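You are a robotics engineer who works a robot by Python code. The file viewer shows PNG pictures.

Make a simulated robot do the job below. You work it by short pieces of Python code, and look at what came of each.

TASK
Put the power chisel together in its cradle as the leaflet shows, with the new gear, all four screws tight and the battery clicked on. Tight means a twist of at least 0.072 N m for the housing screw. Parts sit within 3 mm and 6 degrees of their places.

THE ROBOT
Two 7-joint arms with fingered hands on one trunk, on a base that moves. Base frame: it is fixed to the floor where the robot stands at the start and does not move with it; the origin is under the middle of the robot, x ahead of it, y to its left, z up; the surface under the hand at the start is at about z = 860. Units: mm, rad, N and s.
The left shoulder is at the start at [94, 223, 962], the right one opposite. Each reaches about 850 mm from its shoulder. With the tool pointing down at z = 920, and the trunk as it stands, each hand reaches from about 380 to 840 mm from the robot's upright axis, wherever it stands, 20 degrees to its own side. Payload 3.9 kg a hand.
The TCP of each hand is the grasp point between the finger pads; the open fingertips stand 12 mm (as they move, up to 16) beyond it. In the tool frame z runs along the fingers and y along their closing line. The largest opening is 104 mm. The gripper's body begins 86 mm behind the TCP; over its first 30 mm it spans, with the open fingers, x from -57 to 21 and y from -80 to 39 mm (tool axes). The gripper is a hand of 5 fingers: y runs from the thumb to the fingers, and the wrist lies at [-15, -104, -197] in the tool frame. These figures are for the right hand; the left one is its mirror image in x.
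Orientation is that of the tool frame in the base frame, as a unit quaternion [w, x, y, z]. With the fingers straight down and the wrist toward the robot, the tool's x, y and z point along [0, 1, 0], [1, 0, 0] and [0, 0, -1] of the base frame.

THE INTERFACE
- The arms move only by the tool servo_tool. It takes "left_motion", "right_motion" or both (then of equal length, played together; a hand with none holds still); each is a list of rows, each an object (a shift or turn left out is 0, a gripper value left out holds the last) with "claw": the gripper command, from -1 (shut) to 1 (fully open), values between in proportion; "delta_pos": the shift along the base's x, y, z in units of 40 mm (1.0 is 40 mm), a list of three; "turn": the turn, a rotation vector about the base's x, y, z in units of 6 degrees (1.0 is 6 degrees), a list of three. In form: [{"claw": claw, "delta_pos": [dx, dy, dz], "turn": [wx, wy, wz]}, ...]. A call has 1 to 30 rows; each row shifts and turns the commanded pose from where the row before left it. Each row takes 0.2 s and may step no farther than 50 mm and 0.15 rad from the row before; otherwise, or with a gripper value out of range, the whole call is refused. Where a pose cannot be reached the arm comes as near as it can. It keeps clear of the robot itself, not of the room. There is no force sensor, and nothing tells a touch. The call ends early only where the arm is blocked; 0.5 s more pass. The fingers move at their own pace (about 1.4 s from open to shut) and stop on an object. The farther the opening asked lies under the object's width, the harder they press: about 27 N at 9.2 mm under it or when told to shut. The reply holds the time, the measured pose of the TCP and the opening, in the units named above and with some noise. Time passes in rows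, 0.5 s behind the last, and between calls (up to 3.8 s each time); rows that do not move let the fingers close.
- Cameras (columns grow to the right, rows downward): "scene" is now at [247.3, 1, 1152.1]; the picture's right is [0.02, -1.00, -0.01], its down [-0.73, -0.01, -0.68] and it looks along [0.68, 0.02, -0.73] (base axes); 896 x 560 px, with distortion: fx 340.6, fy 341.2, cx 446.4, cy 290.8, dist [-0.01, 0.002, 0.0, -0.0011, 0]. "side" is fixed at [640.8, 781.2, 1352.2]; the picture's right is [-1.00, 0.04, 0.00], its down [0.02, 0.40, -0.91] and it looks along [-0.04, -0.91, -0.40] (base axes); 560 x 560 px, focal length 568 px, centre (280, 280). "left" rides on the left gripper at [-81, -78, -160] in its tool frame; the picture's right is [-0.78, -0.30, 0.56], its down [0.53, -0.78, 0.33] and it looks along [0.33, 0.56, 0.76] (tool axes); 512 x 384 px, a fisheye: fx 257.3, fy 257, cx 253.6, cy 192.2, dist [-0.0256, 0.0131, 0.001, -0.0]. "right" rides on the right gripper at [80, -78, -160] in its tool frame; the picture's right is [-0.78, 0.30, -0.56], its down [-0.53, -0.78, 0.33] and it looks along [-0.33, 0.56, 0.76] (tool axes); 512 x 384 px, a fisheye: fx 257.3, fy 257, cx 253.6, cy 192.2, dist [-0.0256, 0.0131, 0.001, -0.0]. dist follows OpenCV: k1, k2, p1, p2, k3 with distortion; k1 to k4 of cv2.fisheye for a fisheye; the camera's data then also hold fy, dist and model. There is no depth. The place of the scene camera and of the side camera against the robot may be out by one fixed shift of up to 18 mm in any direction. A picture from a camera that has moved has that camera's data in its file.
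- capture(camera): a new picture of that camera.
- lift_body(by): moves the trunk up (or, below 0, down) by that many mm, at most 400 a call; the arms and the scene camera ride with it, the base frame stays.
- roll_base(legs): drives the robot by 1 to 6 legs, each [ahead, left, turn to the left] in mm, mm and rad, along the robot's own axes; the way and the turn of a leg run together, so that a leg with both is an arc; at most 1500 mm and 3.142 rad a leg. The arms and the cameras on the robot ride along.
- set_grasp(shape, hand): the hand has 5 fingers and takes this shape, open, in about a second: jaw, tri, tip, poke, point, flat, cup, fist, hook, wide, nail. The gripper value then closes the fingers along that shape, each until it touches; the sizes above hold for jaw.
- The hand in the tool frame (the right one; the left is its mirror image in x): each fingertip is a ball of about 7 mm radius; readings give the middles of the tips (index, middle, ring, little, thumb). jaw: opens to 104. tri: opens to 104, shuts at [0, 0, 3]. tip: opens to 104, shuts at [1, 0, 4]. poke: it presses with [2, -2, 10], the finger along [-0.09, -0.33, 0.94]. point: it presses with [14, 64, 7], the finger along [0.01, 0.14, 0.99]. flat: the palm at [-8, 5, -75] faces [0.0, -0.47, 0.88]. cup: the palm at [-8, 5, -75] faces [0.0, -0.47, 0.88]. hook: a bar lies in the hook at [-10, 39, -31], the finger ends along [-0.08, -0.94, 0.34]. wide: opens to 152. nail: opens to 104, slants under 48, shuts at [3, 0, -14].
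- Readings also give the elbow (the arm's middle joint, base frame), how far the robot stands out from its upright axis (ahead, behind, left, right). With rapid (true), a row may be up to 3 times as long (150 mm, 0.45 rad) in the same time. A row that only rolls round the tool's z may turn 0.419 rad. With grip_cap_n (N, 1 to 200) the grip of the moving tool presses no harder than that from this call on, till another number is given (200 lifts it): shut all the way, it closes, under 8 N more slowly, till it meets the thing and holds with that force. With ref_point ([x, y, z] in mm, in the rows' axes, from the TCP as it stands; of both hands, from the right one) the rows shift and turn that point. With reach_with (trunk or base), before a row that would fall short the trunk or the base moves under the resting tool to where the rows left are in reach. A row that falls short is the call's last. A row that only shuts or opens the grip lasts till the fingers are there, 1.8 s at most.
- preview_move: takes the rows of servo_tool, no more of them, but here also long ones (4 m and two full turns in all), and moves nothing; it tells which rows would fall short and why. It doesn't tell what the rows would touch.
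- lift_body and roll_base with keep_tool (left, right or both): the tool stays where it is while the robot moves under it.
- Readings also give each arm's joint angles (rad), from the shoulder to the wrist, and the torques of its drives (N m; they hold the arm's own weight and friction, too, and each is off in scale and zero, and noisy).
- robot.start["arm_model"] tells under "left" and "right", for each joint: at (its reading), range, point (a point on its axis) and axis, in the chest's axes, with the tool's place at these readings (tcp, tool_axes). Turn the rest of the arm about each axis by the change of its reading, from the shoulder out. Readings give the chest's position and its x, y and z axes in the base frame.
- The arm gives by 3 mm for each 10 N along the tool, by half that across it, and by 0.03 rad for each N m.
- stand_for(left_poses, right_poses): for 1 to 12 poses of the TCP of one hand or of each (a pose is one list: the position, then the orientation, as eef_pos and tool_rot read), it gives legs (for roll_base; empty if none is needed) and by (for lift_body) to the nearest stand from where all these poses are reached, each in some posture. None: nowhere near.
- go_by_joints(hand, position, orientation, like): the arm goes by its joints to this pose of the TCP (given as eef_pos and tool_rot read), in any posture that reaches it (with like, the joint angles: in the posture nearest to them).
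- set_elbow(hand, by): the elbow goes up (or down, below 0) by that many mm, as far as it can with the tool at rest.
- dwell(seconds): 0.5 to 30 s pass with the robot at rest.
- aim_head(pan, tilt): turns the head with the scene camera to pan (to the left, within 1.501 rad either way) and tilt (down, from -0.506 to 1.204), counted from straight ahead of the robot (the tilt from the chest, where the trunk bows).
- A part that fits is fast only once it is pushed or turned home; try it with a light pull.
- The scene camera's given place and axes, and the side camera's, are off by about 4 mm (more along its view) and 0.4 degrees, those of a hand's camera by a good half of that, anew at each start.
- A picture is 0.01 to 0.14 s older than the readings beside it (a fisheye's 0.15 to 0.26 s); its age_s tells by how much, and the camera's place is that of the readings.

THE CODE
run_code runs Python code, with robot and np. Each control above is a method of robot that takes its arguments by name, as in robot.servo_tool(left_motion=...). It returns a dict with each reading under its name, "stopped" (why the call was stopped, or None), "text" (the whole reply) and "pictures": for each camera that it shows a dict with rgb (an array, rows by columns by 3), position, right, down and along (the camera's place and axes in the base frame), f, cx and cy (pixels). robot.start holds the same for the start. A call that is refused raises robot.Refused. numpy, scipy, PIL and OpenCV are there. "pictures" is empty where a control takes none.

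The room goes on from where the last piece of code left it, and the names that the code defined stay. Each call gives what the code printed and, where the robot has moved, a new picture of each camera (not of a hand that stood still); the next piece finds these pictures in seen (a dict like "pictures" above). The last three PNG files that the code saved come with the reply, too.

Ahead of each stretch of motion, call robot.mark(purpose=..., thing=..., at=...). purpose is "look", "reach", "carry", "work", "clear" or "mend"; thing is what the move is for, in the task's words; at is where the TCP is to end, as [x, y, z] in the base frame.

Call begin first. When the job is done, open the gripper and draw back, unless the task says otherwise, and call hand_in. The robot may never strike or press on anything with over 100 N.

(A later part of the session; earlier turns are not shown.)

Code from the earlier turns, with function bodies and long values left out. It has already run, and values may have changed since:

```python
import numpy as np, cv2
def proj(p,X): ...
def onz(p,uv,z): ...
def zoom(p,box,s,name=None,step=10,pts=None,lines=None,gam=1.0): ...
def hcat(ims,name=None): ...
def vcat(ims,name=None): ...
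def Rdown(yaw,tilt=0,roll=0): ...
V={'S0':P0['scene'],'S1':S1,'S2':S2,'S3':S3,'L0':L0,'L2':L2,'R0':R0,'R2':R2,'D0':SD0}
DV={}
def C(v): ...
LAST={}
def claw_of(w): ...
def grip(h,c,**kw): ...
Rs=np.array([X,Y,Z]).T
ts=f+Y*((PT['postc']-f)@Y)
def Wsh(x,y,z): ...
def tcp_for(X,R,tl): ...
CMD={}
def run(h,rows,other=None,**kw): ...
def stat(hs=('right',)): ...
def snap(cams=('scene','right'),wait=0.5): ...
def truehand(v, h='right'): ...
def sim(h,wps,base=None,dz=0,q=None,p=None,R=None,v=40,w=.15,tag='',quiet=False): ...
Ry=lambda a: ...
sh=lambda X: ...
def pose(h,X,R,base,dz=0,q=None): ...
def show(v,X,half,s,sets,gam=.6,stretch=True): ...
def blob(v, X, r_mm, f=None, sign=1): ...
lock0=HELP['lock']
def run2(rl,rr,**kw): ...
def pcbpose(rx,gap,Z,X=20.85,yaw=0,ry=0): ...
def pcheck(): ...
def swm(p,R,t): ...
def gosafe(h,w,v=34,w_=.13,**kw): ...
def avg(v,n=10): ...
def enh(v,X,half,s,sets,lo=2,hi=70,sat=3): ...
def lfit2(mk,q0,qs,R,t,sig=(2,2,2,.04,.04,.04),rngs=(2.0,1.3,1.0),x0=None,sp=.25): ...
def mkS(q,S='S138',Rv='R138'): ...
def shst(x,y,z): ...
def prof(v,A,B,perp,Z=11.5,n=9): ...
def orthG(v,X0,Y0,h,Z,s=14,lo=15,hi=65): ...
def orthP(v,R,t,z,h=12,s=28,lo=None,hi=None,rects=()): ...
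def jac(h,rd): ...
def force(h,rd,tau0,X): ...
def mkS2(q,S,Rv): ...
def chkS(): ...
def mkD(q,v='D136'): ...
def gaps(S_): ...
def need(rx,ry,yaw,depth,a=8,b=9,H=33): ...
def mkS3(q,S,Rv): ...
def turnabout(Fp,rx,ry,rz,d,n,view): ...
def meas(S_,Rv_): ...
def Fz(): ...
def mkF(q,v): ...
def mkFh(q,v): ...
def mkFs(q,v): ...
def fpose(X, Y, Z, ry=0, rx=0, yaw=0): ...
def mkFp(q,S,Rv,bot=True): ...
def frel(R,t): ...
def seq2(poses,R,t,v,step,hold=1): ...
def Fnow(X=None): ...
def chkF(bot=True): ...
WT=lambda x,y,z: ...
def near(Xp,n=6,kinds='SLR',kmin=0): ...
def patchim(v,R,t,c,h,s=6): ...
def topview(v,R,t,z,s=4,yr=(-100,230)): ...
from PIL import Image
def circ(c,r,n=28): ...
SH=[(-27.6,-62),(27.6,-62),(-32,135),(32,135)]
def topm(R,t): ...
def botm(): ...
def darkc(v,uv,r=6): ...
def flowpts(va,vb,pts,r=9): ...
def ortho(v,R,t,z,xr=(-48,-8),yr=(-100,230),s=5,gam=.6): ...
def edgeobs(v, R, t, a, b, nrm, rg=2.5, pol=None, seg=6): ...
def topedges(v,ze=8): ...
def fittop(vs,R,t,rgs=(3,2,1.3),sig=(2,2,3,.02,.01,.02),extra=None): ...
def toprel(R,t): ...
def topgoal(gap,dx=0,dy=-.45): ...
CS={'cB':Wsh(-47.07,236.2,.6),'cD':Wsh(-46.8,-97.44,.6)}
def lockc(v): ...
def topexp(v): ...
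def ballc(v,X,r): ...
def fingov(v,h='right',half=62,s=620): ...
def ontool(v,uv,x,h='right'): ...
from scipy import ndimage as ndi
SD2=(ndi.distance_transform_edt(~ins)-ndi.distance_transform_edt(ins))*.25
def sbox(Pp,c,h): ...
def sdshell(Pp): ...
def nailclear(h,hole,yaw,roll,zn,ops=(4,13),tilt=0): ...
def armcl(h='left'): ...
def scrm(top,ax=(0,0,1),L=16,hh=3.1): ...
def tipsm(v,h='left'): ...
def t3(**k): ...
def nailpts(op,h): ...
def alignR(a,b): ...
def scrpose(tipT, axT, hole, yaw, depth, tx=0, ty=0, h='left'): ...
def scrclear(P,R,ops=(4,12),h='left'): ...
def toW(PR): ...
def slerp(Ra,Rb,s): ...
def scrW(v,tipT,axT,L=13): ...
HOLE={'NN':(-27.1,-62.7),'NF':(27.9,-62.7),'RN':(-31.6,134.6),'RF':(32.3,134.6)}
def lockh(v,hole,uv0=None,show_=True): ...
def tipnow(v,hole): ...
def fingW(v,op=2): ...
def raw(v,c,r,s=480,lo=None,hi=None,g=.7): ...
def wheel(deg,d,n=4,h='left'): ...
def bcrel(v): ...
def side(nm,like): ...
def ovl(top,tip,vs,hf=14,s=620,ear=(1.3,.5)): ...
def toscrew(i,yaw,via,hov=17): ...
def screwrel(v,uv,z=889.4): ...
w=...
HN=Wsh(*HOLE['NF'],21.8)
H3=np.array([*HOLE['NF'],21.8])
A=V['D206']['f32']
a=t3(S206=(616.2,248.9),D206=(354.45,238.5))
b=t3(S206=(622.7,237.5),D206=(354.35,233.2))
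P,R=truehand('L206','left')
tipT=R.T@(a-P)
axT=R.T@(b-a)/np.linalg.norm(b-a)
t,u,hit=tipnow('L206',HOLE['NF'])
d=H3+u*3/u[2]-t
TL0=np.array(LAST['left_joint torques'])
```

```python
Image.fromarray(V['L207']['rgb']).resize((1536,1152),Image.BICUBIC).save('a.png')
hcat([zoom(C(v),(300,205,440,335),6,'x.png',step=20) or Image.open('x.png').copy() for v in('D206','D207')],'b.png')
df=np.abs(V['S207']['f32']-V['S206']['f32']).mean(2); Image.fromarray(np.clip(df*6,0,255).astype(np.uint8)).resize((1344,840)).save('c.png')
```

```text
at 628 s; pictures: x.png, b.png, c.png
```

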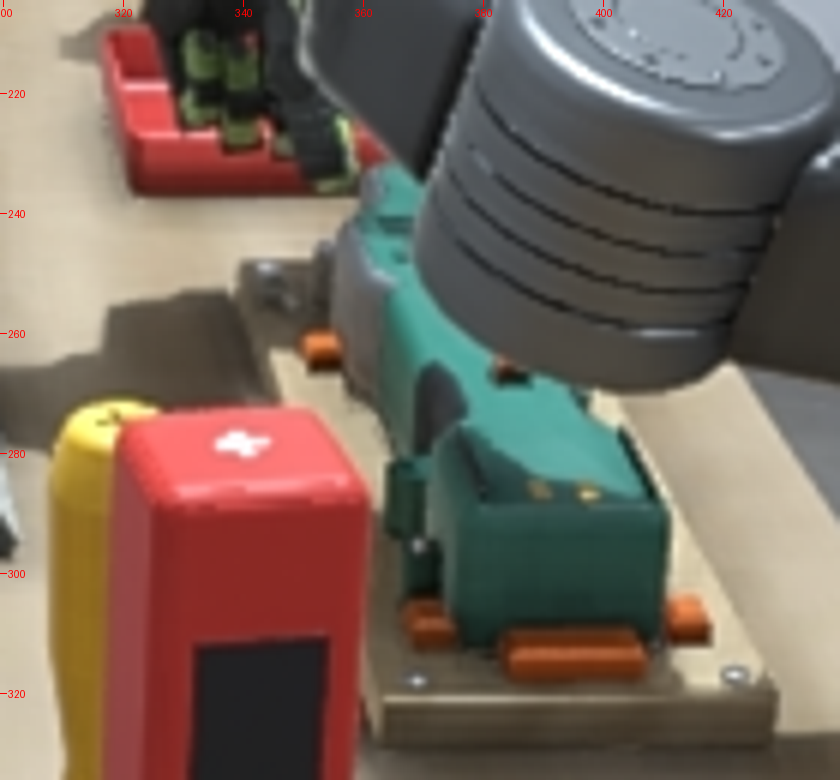

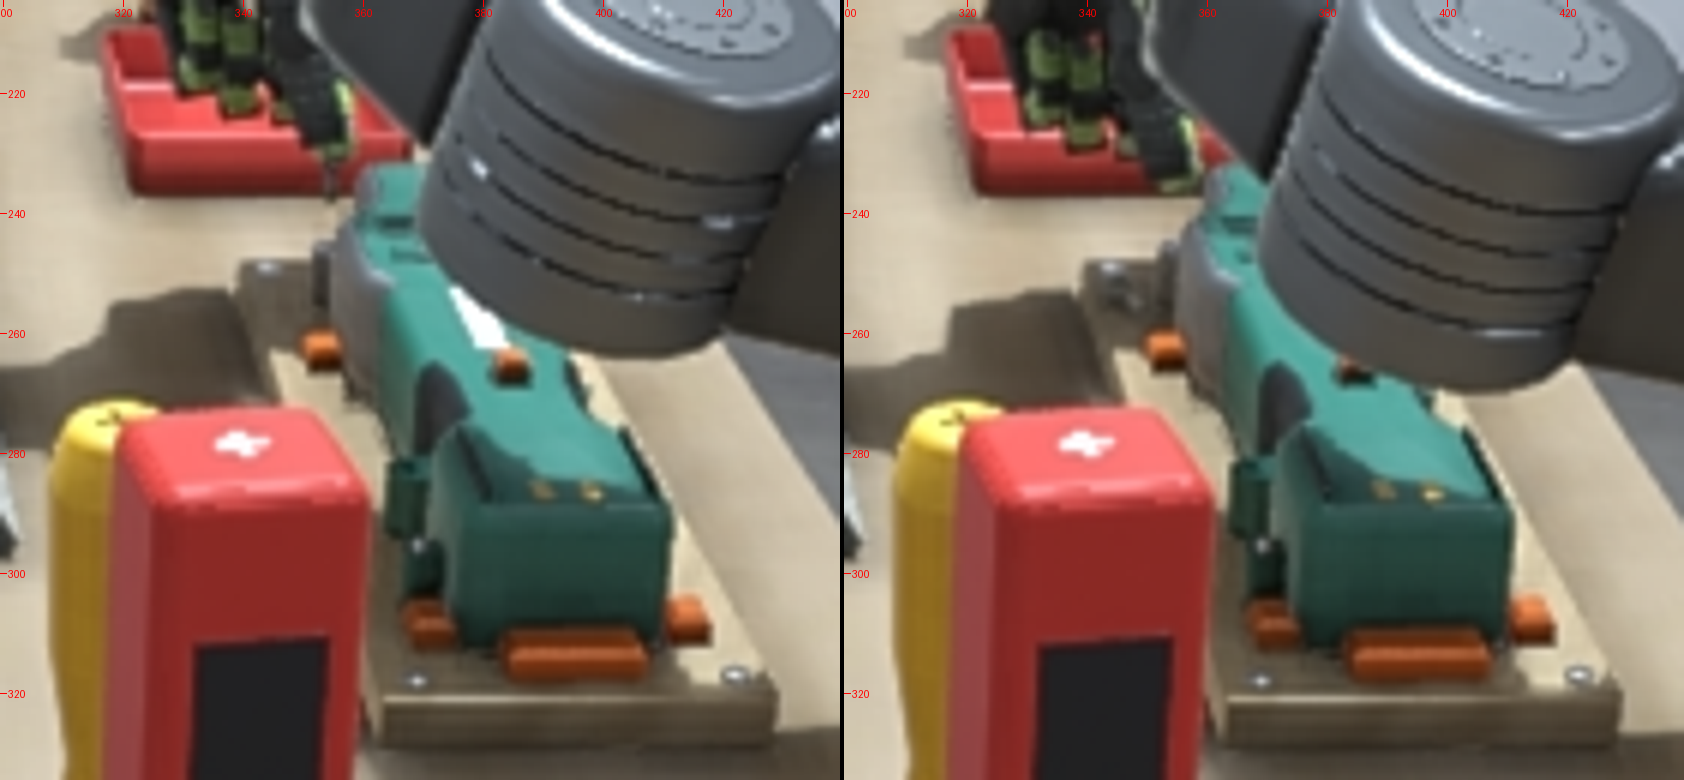

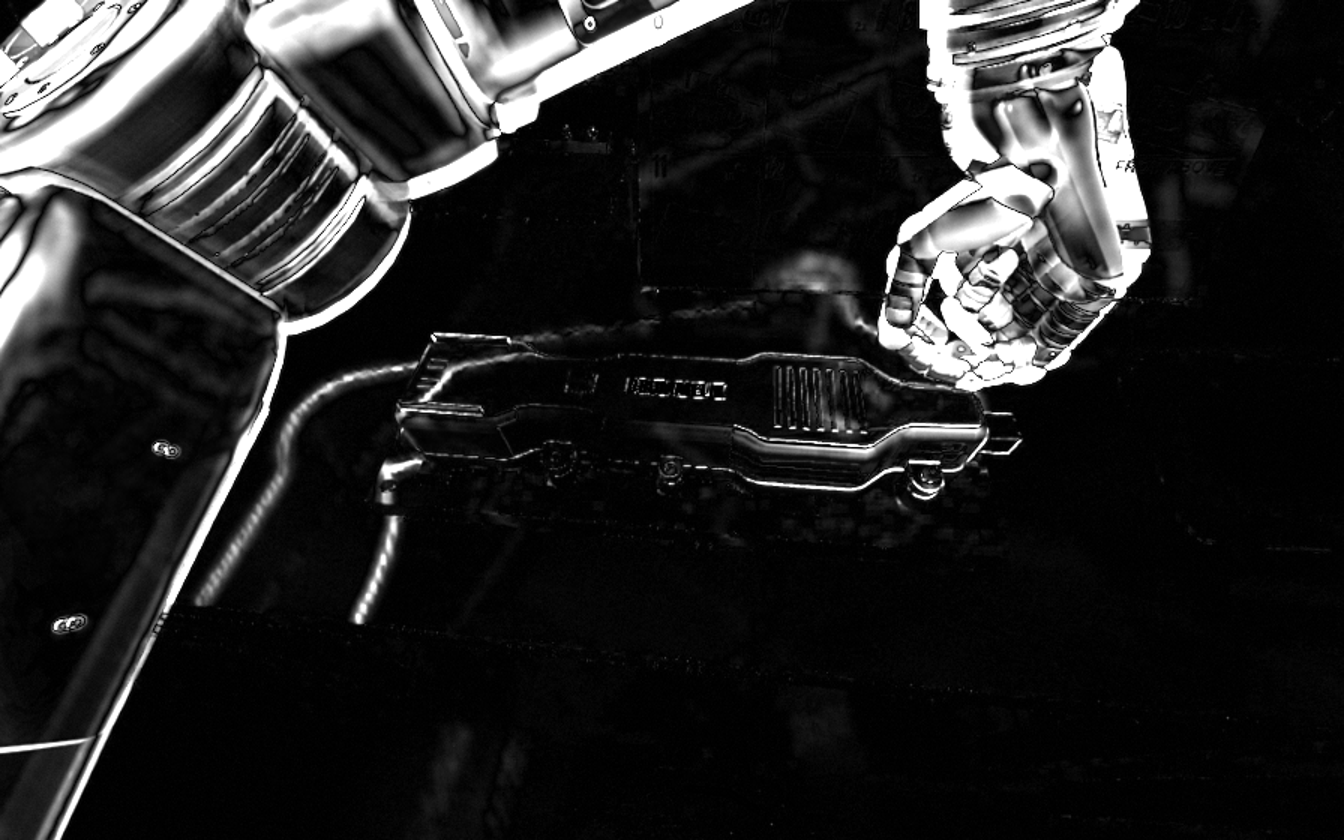

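```python
for uv in((344.5,253),(348,255)): print(sh(onz(C('D207'),np.array(uv),881.)))
Rl=Rdown(-92,0,-20); pl=tcp_for(Wsh(62,-68,52),Rl,[-3,0,-3]); R0=CMD['left'][1]; p=CMD['left'][0]
w=[(p+[6,0,16],slerp(R0,Rl,.2),None),(pl,Rl,None)]; sim('left',w)
robot.mark(purpose='mend',thing='housing screw 2',at=[float(x) for x in pl])
gosafe('left',w,v=14,w_=.1); stat(['left'])
snap(('scene','left','side')); avg('L208',10); avg('D208',15); avg('S208',6)
hcat([show(v,Wsh(45,-65,3),hf,800,[],gam=.6) for v,hf in(('L208',35),('D208',35))],'b.png')
```

```text
[ 50.19 -69.88   3.  ]
[ 43.98 -57.47   3.  ]
 rows 3 ikerr 0.000 margin (0.41, 6, 0) {} q [ 1.94  0.11 -1.21  1.23  2.07 -1.46 -0.28] elbow [413. -40. 998.]
rows 6 err [-1.12 -2.24 -0.37] [0.05 0.06 0.03] meas-cmd [-1.12 -2.24 -0.37] [0.05 0.06 0.03]
left t 629.2 [ 463.8  -390.92  925.78] ypr [-91.97   0.05 -20.06] open 0.1 q [ 1.94  0.11 -1.22  1.25  2.07 -1.45 -0.27] m-c [-1.12 -2.24 -0.37]
views ['S208', 'L208', 'D208']
at 630 s; pictures: scene, left, side, b.png
```

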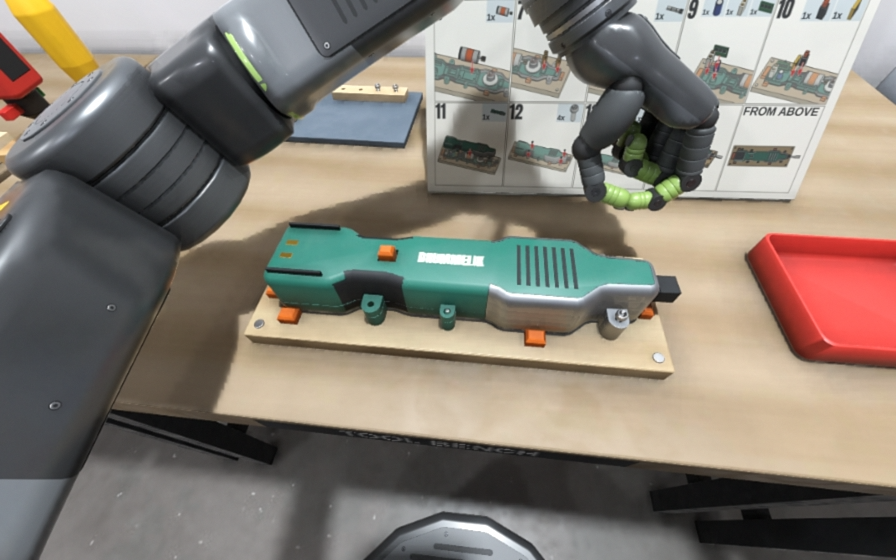

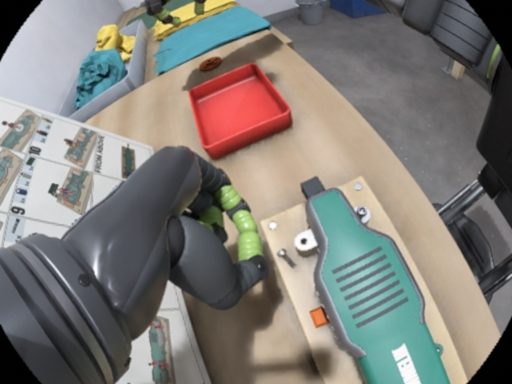

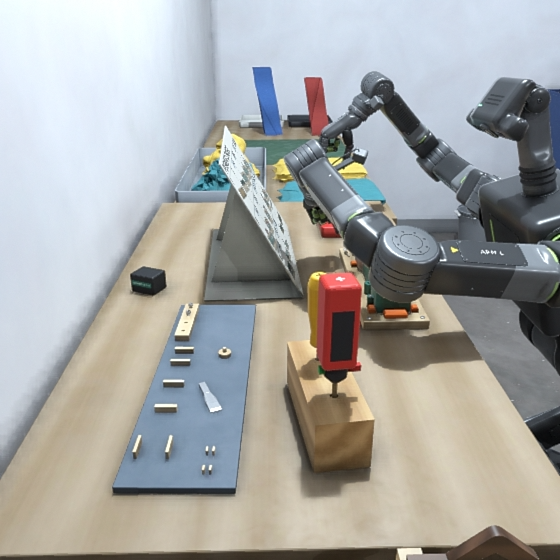

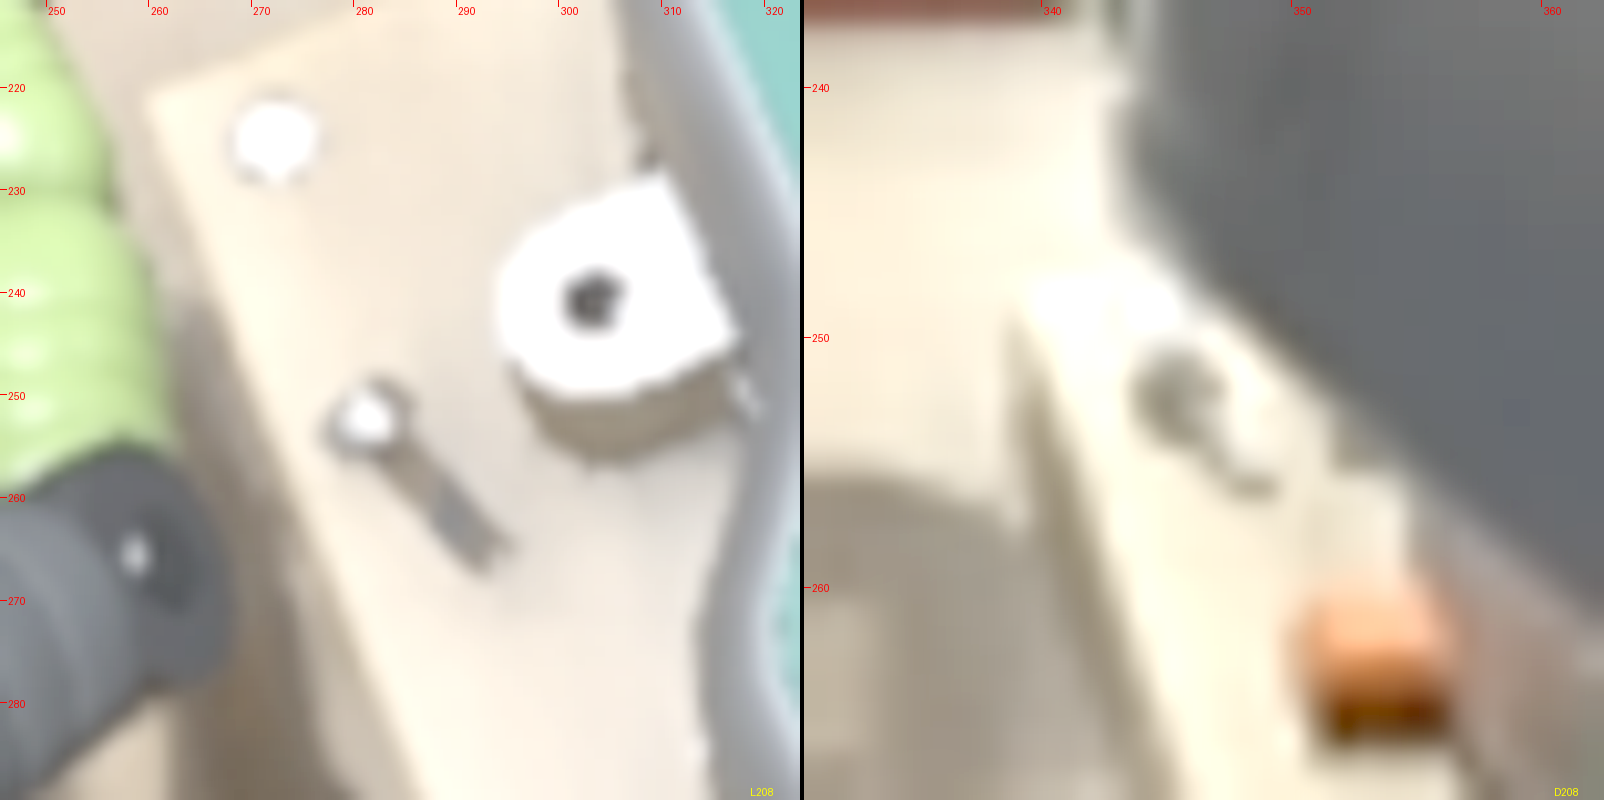

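```python
CS['cC']=Wsh(47.6,-97.1,.6); lockh('L208',HOLE['NF'])
for nm,uv,z in(('head top',(279.6,250.3),4.3),('head under',(282.8,254.2),3.7),('tip',(294.2,265.8),2)): print(nm,sh(onz(C('L208'),np.array(uv),878+z)))
uv,dm=darkc('L208',(303,241),7); print('NF hole',sh(onz(C('L208'),uv,899.8)),dm)
im=ortho('L208',Rs,ts,3,xr=(10,75),yr=(-115,15),s=12); im.save('a.png')
vcat([ortho('S186',Rs,ts,13.8,xr=(-52,-8)),ortho('S203',Rs,ts,13.8,xr=(-52,-8)),ortho('S208',Rs,ts,13.8,xr=(-52,-8))],'b.png')
```

```text
L208 2 holes; px before [-0.7 -0.8 -0.9 -0.9] after [ 0.   0.  -0.1 -0. ]
head top [ 50.09 -69.13   4.3 ]
head under [ 48.78 -64.65   3.7 ]
tip [ 43.43 -50.75   2.  ]
NF hole [ 28.15 -62.21  21.8 ] 5.601197921604794
at 630 s; pictures: a.png, b.png
```

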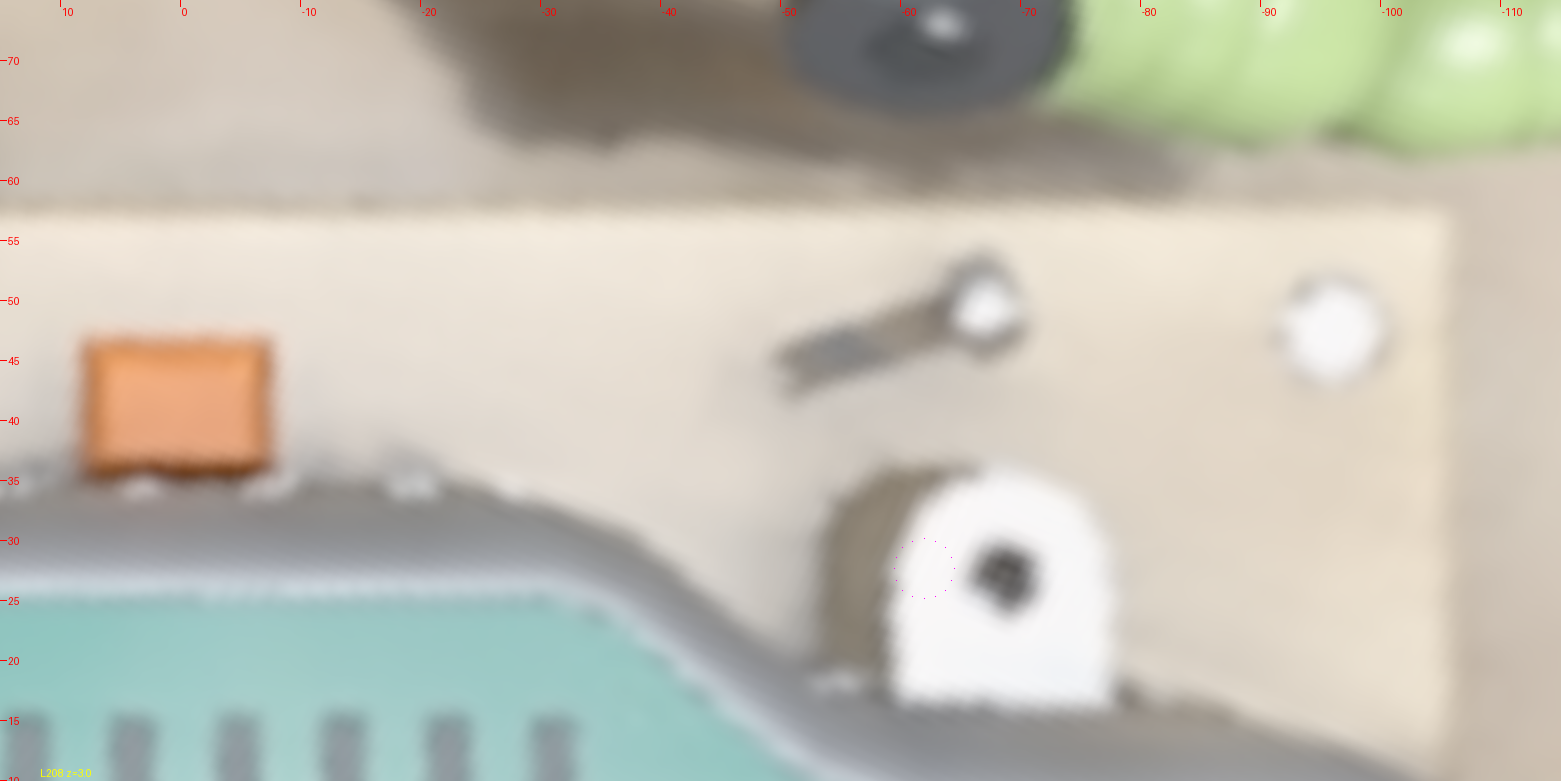

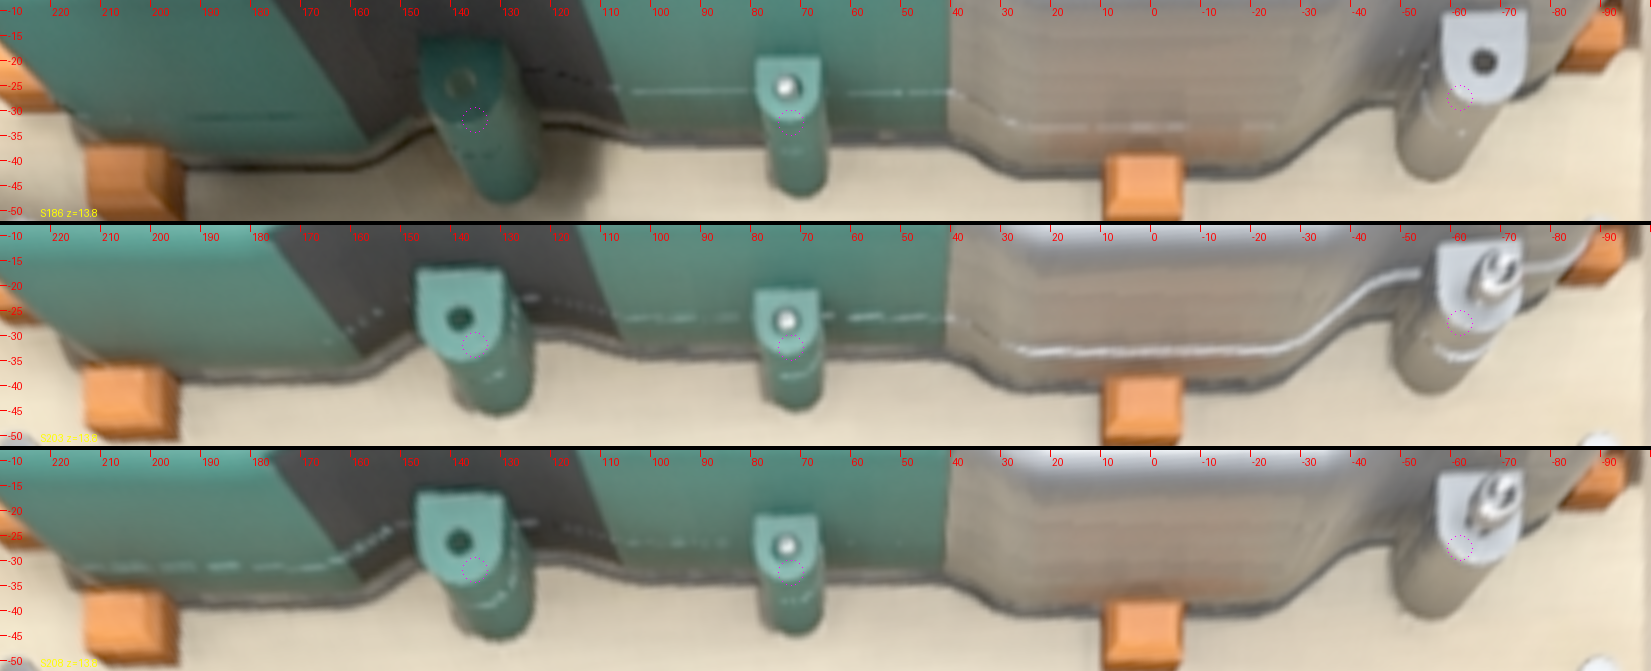

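```python
def sdshell(Pp):
    d=ndi.map_coordinates(SD2,[(Pp[:,0]+130)*4,(Pp[:,1]+200)*4],order=1,mode='nearest'); a=d+5; b=Pp[:,2]-47.3+5
    s=np.hypot(np.maximum(a,0),np.maximum(b,0))+np.minimum(np.maximum(a,b),0)-5
    for c,h in(((0,122.7,50),(5,6,5.5)),((25,192,50),(1.5,23,3.5)),((-25,192,50),(1.5,23,3.5)),((-.5,-98,25.7),(8,10,7)),((-32.5,71.8,12),(5.5,5.5,12)),((37,191.5,12),(5.5,5.5,12)),((40.5,0,5),(6,8,5)),((-40.5,0,5),(6,8,5)),((38.5,210,5),(6,8,5)),((-38.5,210,5),(6,8,5)),((0,-92,5),(8,6,5))): s=np.minimum(s,sbox(Pp,c,h))
    for x,y in SH:
        xx=np.clip(Pp[:,0],min(x,0),max(x,0)); a=np.hypot(Pp[:,0]-xx,Pp[:,1]-y)-8; b=Pp[:,2]-21.8; s=np.minimum(s,np.hypot(np.maximum(a,0),np.maximum(b,0))+np.minimum(np.maximum(a,b),0))
    return s
NL=np.array([-3,-1.2,-3.3])
for psi in(25,30,35,40,45,50):
    out=[]
    for c in((47.2,-60.8),(48.5,-61.5),(50,-62),(51.5,-62.5)):
        R=Rdown(-90-psi); P=np.array([*c,0.])-R@NL; out.append(scrclear(P,R,ops=(-1,6,14,20)))
    print(psi,out)
qL=np.array(LAST['left_joint angles'])
for lean in(70,80,90):
  R=Rs@Ry(-lean)@Rdown(-90); P=Wsh(-31.7,135.7,30)-R@[-3,-1.2,-6.5]
  for base,dz in(((-150,-273),0),((-200,-273),0),((-260,-273),0),((-200,-273),-90),((-120,-273),200),((-150,-400),0),((-200,-150),0)):
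    r=pose('left',P,R,base,dz=dz,q=qL); print(lean,base,dz,'e %.3f m %.2f j%d'%(r['e'],r['m'],r['j']),r['q'].round(2),r['el'].round())
```

```text
25 [(1.9, 'i0.2'), (3.4, 'i0.2'), (5.0, 'i0.2'), (6.5, 'i0.3')]
30 [(0.9, 'i0.3'), (2.4, 'i0.3'), (3.9, 'i0.3'), (5.5, 'i0.3')]
35 [(-0.1, 'i0.3'), (1.4, 'i0.3'), (2.8, 'i0.5'), (4.3, 'i0.5')]
40 [(-1.9, 'i2.0'), (-0.6, 'i2.0'), (0.8, 'i2.0'), (2.3, 'i2.0')]
45 [(-4.6, 'i2.0'), (-3.6, 'i2.0'), (-2.2, 'i2.0'), (-0.8, 'i2.0')]
50 [(-6.1, 'i2.2'), (-5.4, 'i2.0'), (-4.7, 'i2.0'), (-3.5, 'i2.0')]
70 (-150, -273) 0 e 0.000 m 0.09 j4 [ 1.73  1.02 -1.33  2.43  0.59 -0.81 -0.27] [132. 215. 947.]
70 (-200, -273) 0 e 0.000 m 0.26 j4 [ 1.71  0.97 -1.31  2.25  0.66 -0.72 -0.39] [ 97. 204. 942.]
70 (-260, -273) 0 e 0.000 m 0.49 j4 [ 1.71  0.88 -1.3   2.02  0.78 -0.63 -0.56] [ 58. 185. 937.]
70 (-200, -273) -90 e 0.000 m 0.34 j4 [ 1.91  0.92 -1.21  2.18  1.   -0.84 -0.53] [108. 195. 894.]
70 (-120, -273) 200 e 0.000 m 0.19 j4 [ 1.14  1.   -1.5   2.32 -0.36 -0.66  0.06] [ 122.  211. 1040.]
70 (-150, -400) 0 e 0.000 m 0.15 j4 [ 1.58  1.48 -1.18  2.36  1.17 -0.42 -0.87] [ -4. 143. 960.]
70 (-200, -150) 0 e 0.000 m 0.38 j4 [ 1.87  0.56 -1.49  2.13  0.44 -0.94 -0.08] [184. 225. 970.]
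80 (-150, -273) 0 e 0.000 m 0.04 j4 [ 1.64  1.04 -1.36  2.47  0.25 -0.78 -0.18] [125. 218. 930.]
80 (-200, -273) 0 e 0.000 m 0.22 j4 [ 1.62  0.98 -1.32  2.29  0.32 -0.67 -0.28] [ 90. 207. 923.]
80 (-260, -273) 0 e 0.000 m 0.44 j4 [ 1.6   0.9  -1.28  2.07  0.43 -0.56 -0.43] [ 50. 189. 916.]
80 (-200, -273) -90 e 0.000 m 0.26 j4 [ 1.85  0.96 -1.24  2.25  0.7  -0.76 -0.43] [101. 202. 880.]
80 (-120, -273) 200 e 0.000 m 0.23 j4 [ 1.04  0.99 -1.5   2.28 -0.74 -0.67  0.2 ] [ 111.  209. 1023.]
80 (-150, -400) 0 e 0.000 m 0.11 j4 [ 1.48  1.51 -1.21  2.4   0.56 -0.25 -0.47] [-16. 145. 959.]
80 (-200, -150) 0 e 0.000 m 0.34 j4 [ 1.81  0.57 -1.54  2.17  0.15 -0.95 -0.03] [183. 226. 951.]
90 (-150, -273) 0 e 0.000 m 0.03 j4 [ 1.53  1.05 -1.39  2.48 -0.12 -0.75 -0.09] [119. 219. 911.]
90 (-200, -273) 0 e 0.000 m 0.21 j4 [ 1.49  0.99 -1.31  2.31 -0.05 -0.63 -0.16] [ 82. 208. 901.]
90 (-260, -273) 0 e 0.000 m 0.43 j4 [ 1.47  0.89 -1.23  2.09  0.06 -0.5  -0.29] [ 42. 188. 888.]
90 (-200, -273) -90 e 0.000 m 0.21 j4 [ 1.76  0.98 -1.26  2.3   0.36 -0.69 -0.33] [ 95. 206. 862.]
90 (-120, -273) 200 e 0.000 m 0.30 j4 [ 0.98  0.97 -1.54  2.21 -1.11 -0.71  0.36] [ 106.  204. 1010.]
90 (-150, -400) 0 e 0.000 m 0.11 j4 [ 1.2   1.52 -1.07  2.41 -0.48 -0.24  0.35] [-20. 145. 953.]
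90 (-200, -150) 0 e 0.000 m 0.33 j4 [ 1.74  0.57 -1.59  2.18 -0.14 -0.96  0.01] [181. 227. 932.]
at 630 s; pictures: none, as the robot has not moved
```

```python
PC=np.array([48.3,-61.2]); Rp=Rs@Rdown(-123); mc=V['L208']['left_P']-CMD['left'][0]; Pt,_=truehand('L208','left'); print(Pt-V['L208']['left_P'])
pp=Wsh(*PC,0)-Rp@NL; R0=CMD['left'][1]
w=[(pp+[6,3,38],slerp(R0,Rp,.9),claw_of(18)),(pp+[1,2.5,26],Rp,None),(pp+[1,2.5,16],Rp,None)]; sim('left',w)
robot.mark(purpose='mend',thing='housing screw 2',at=[float(x) for x in pp])
gosafe('left',w,v=12,w_=.12); stat(['left'])
snap(('scene','left','side')); avg('L209',10); lockh('L209',HOLE['NF']); P,R=truehand('L209','left'); print(sh(P+R@NL),LAST['left_fingertips'])
lsc=lambda:scrm(Wsh(50.1,-69,4.2),Rs@np.array([.34,-.93,.12]),L=16,hh=4)
show('L209',Wsh(*PC,8),32,800,[((255,0,255),lsc()),((255,255,0),[circ(Wsh(28.15,-62.2,21.8),2.4),circ(CS['cC'],4)])],gam=.6).save('b.png')
```

```text
[ 0.42 -0.79  0.72]
 rows 5 ikerr 0.000 margin (0.46, 6, 3) {} q [ 1.88  0.1  -1.19  1.35  2.   -1.52 -0.83] elbow [414. -43. 979.]
rows 9 err [-0.64 -1.75 -0.68] [-0.07  0.3   0.01] meas-cmd [-0.64 -1.75 -0.68] [-0.07  0.3   0.01]
left t 631.9 [ 451.73 -383.49  890.02] ypr [-124.06   -0.23   -0.21] open 18.1 q [ 1.87  0.1  -1.19  1.36  2.   -1.52 -0.83] m-c [-0.64 -1.75 -0.68]
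views ['S209', 'L209', 'D209']
L209 no holes
[ 48.89 -60.61  15.1 ] [[-3.5, 16.6, -14.0], [9.4, -4.1, -47.1], [24.9, -7.4, -54.9], [36.1, -8.6, -61.8], [-3.0, -16.8, -15.4]]
at 632 s; pictures: scene, left, side, b.png
```

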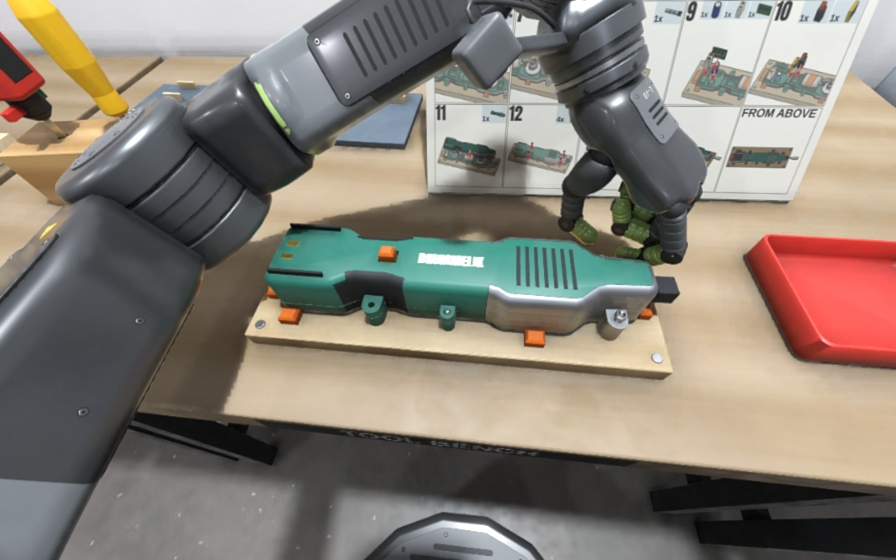

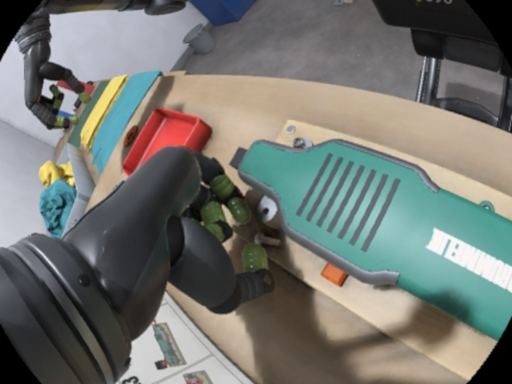

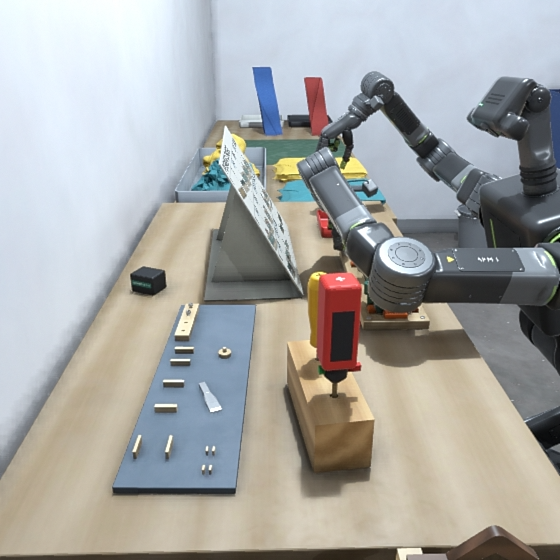

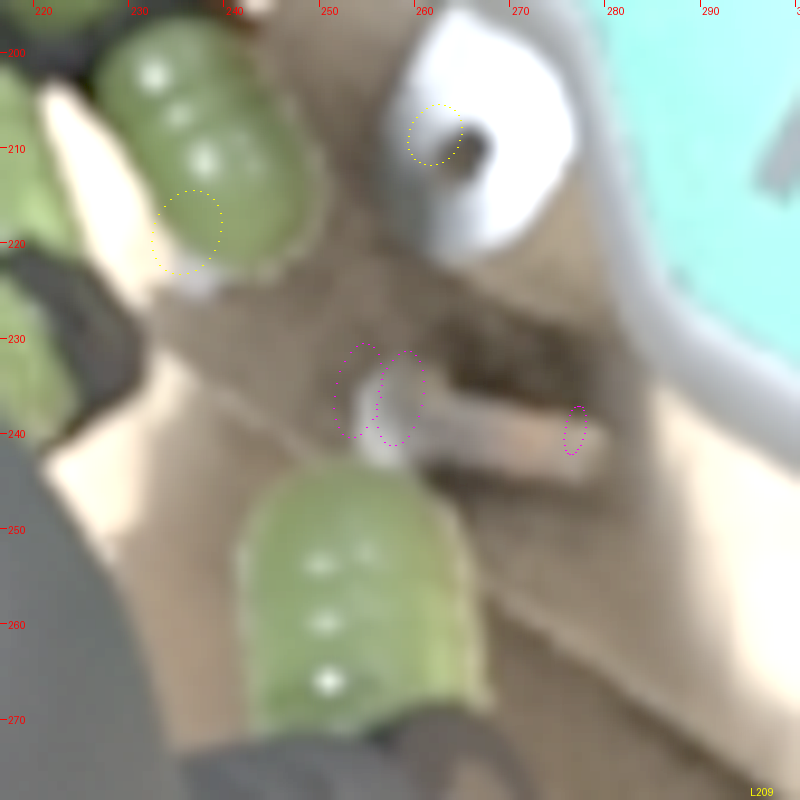

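```python
HOLE['NF']=(28.15,-62.2); DV.pop('L209',None)
uvD=blob('L209',CS['cD'],4); print(uvD,proj(C('L209'),CS['cD']))
ex=[(Wsh(28.15,-62.2,21.8),np.array([264.6,210.6])),(Wsh(44.2,-52.6,2.2),np.array([277.3,241.9]))]+([(CS['cD'],uvD)] if uvD is not None else [])
lock0('L209',names=(),extra=ex); P,R=truehand('L209','left'); c=sh(P+R@NL); print(c,scrclear(sh(P)+[*(PC-c[:2]),-c[2]],Rs.T@R,ops=(-1,8,18)))
d=np.array([*(PC-c[:2]),-c[2]]); TL0=np.array(LAST['left_joint torques'])
run('left',[shst(d[0]/2,d[1]/2,-4)]*2+[shst(0,0,(d[2]+8)/2-.3)]*2); stat(['left']); print(LAST['left_fingertips'],force('left',LAST,TL0,pp)[0])
snap(('left',),wait=0); avg('L210',10); print(sh(V['L210']['left_P']+V['L210']['left_R']@NL))
P,R=V['L210']['left_P'],V['L210']['left_R']
show('L210',Wsh(*PC,8),28,800,[((255,0,255),lsc()),((255,255,0),[circ(Wsh(28.15,-62.2,21.8),2.4),circ(P+R@NL,1)])],gam=.6).save('b.png')
```

```text
None [287.95 127.09]
L209 2 holes; px before [-2.5 -1.9 -3.4 -2.6] after [ 0.4  0.3 -0.5 -0.3]
[ 48.58 -63.8   15.17] (1.5, 'i0.3')
left t 633.7 [ 451.02 -382.55  874.07] ypr [-123.94    0.05   -0.11] open 19.0 q [ 1.84  0.11 -1.2   1.39  1.97 -1.5  -0.83] m-c [-1.12 -3.41 -0.86]
[[-3.1, 17.0, -14.1], [9.4, -4.1, -47.1], [24.9, -7.4, -54.9], [36.1, -8.6, -61.8], [-3.0, -16.8, -15.4]] [ 0.72 -0.61  2.48]
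views ['L210']
[ 47.91 -59.52  -0.62]
at 634 s; pictures: scene, left, side, b.png
```

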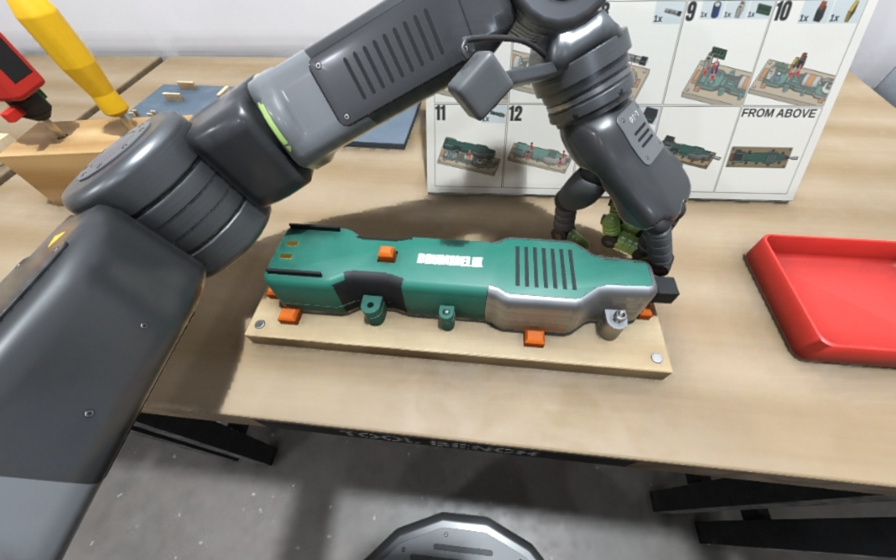

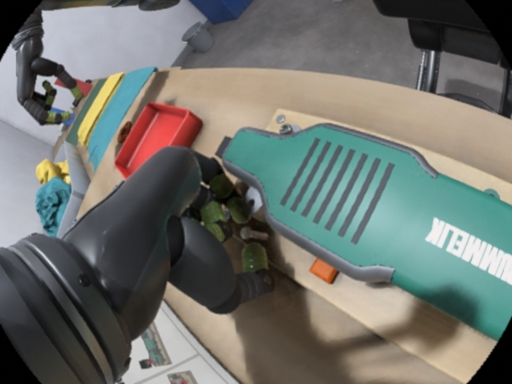

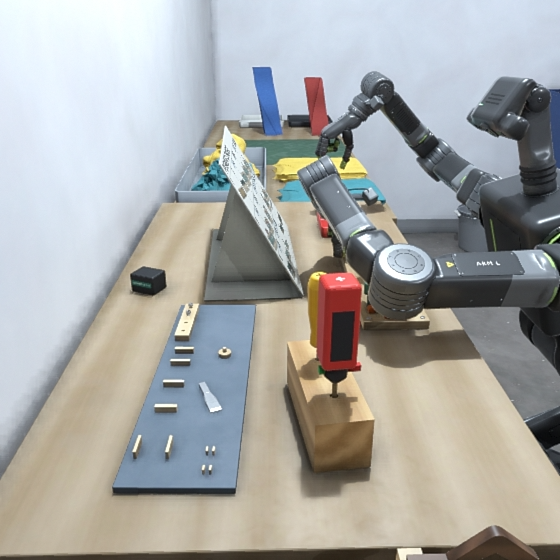

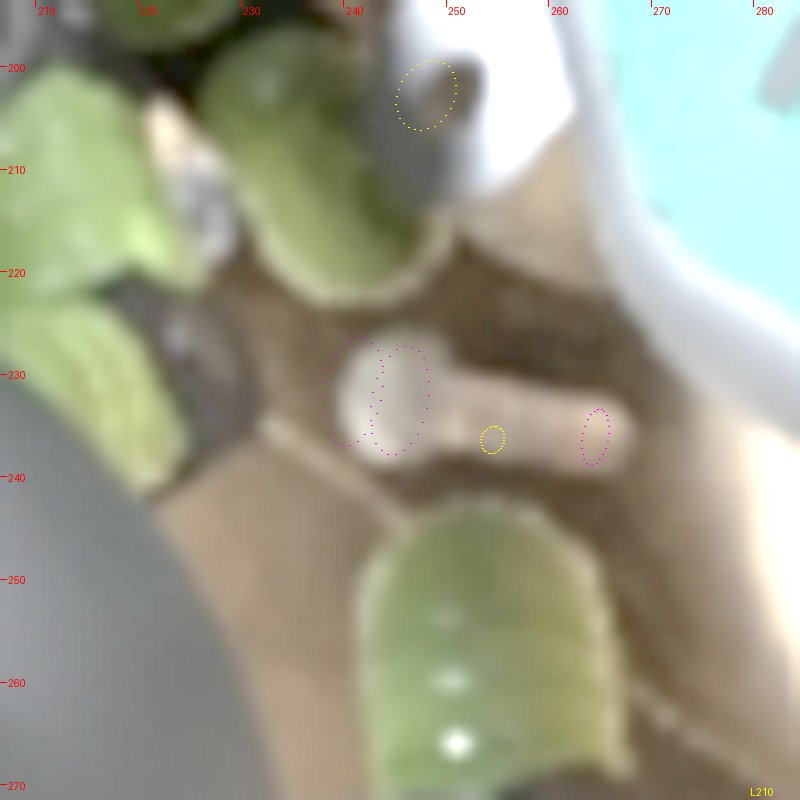

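```python
grip('left',-1,grip_cap_n=5); stat(['left']); print(LAST['left_fingertips'],force('left',LAST,TL0,pp)[0])
snap(('left',),wait=0); avg('L211',10)
hcat([raw(v,(252,232),26,700,g=.7) for v in('L210','L211')],'b.png')
```

```text
left t 635.1 [ 453.25 -382.64  874.82] ypr [-123.85   -0.      0.08] open 0.0 q [ 1.84  0.11 -1.2   1.39  1.97 -1.5  -0.83] m-c [ 1.11 -3.5  -0.11]
[[-3.9, 5.9, -13.4], [8.2, -4.5, -46.9], [24.9, -7.4, -54.9], [36.1, -8.6, -61.8], [-2.0, -8.8, -14.9]] [ 0.77 -2.18 -1.15]
views ['L211']
at 635 s; pictures: scene, left, side, b.png
```

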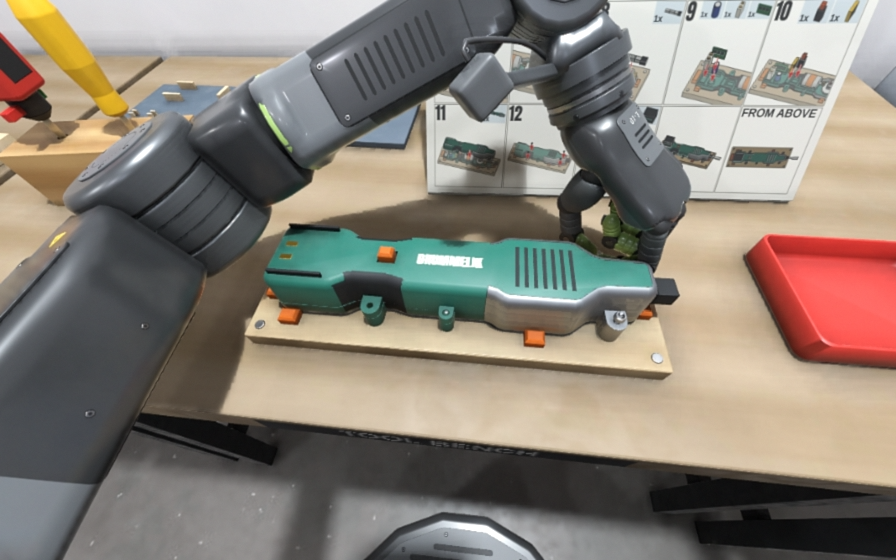

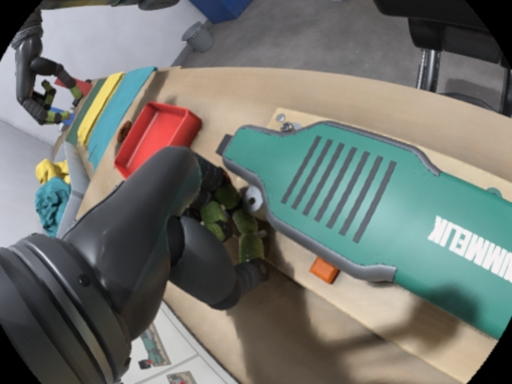

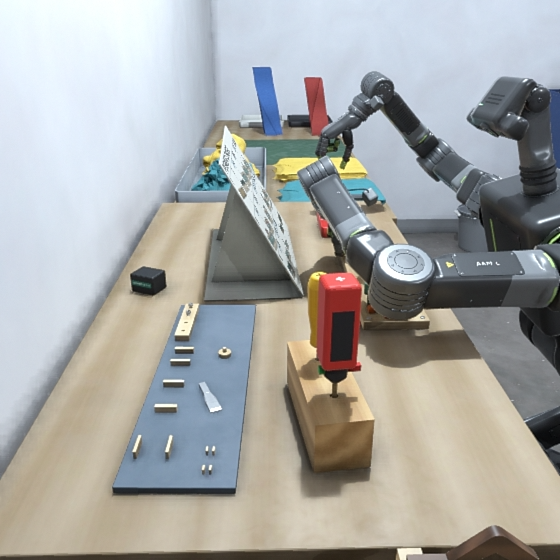

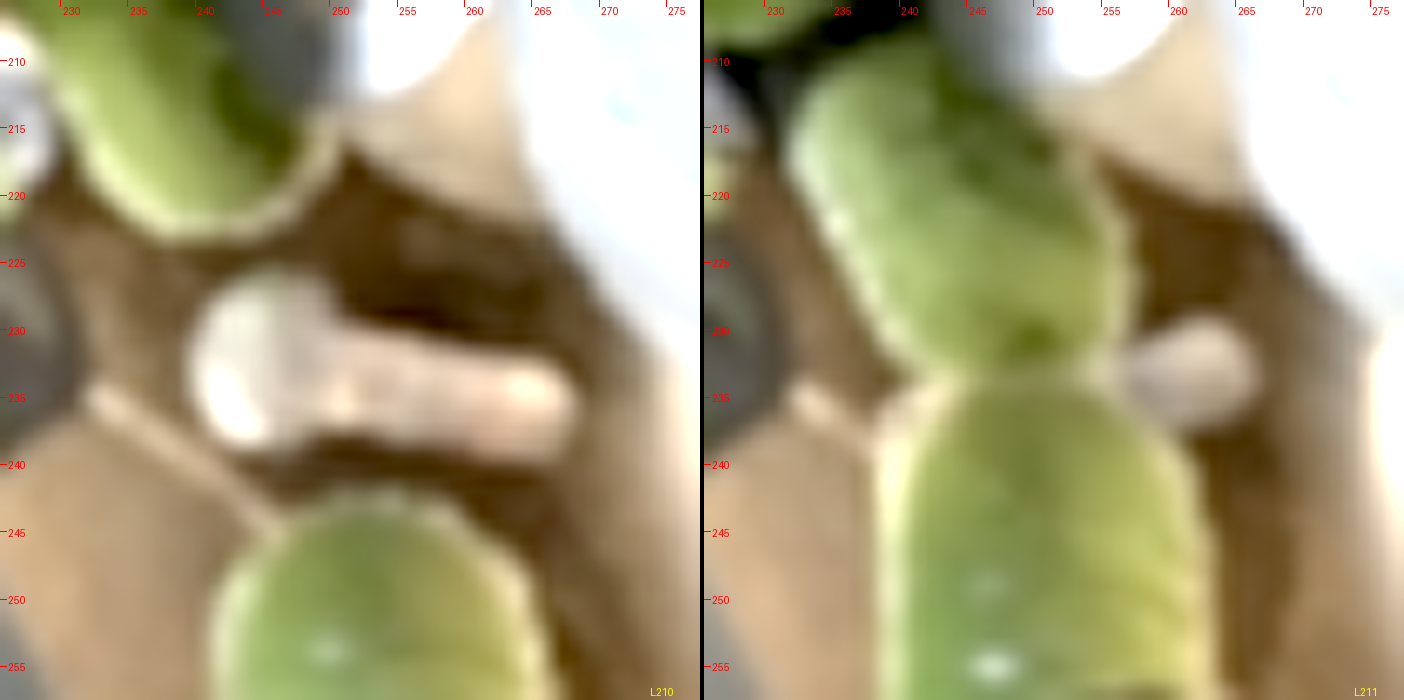

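```python
run('left',[shst(.8,-.3,4),shst(.8,0,8)]); stat(['left']); print(LAST['left_fingertips'])
snap(('left',),wait=0); avg('L212',10)
hcat([raw(v,(252,232),26,700,g=.7) for v in('L211','L212')],'b.png')
```

```text
left t 635.9 [ 452.97 -382.47  886.37] ypr [-123.96    0.07    0.05] open 0.0 q [ 1.86  0.1  -1.18  1.37  1.98 -1.52 -0.83] m-c [-0.77 -3.   -0.56]
[[-4.1, 4.5, -12.8], [7.8, -3.4, -52.7], [25.6, -7.1, -60.2], [36.6, -7.0, -66.4], [-3.6, -8.8, -14.9]]
views ['L212']
at 636 s; pictures: scene, left, side, b.png
```

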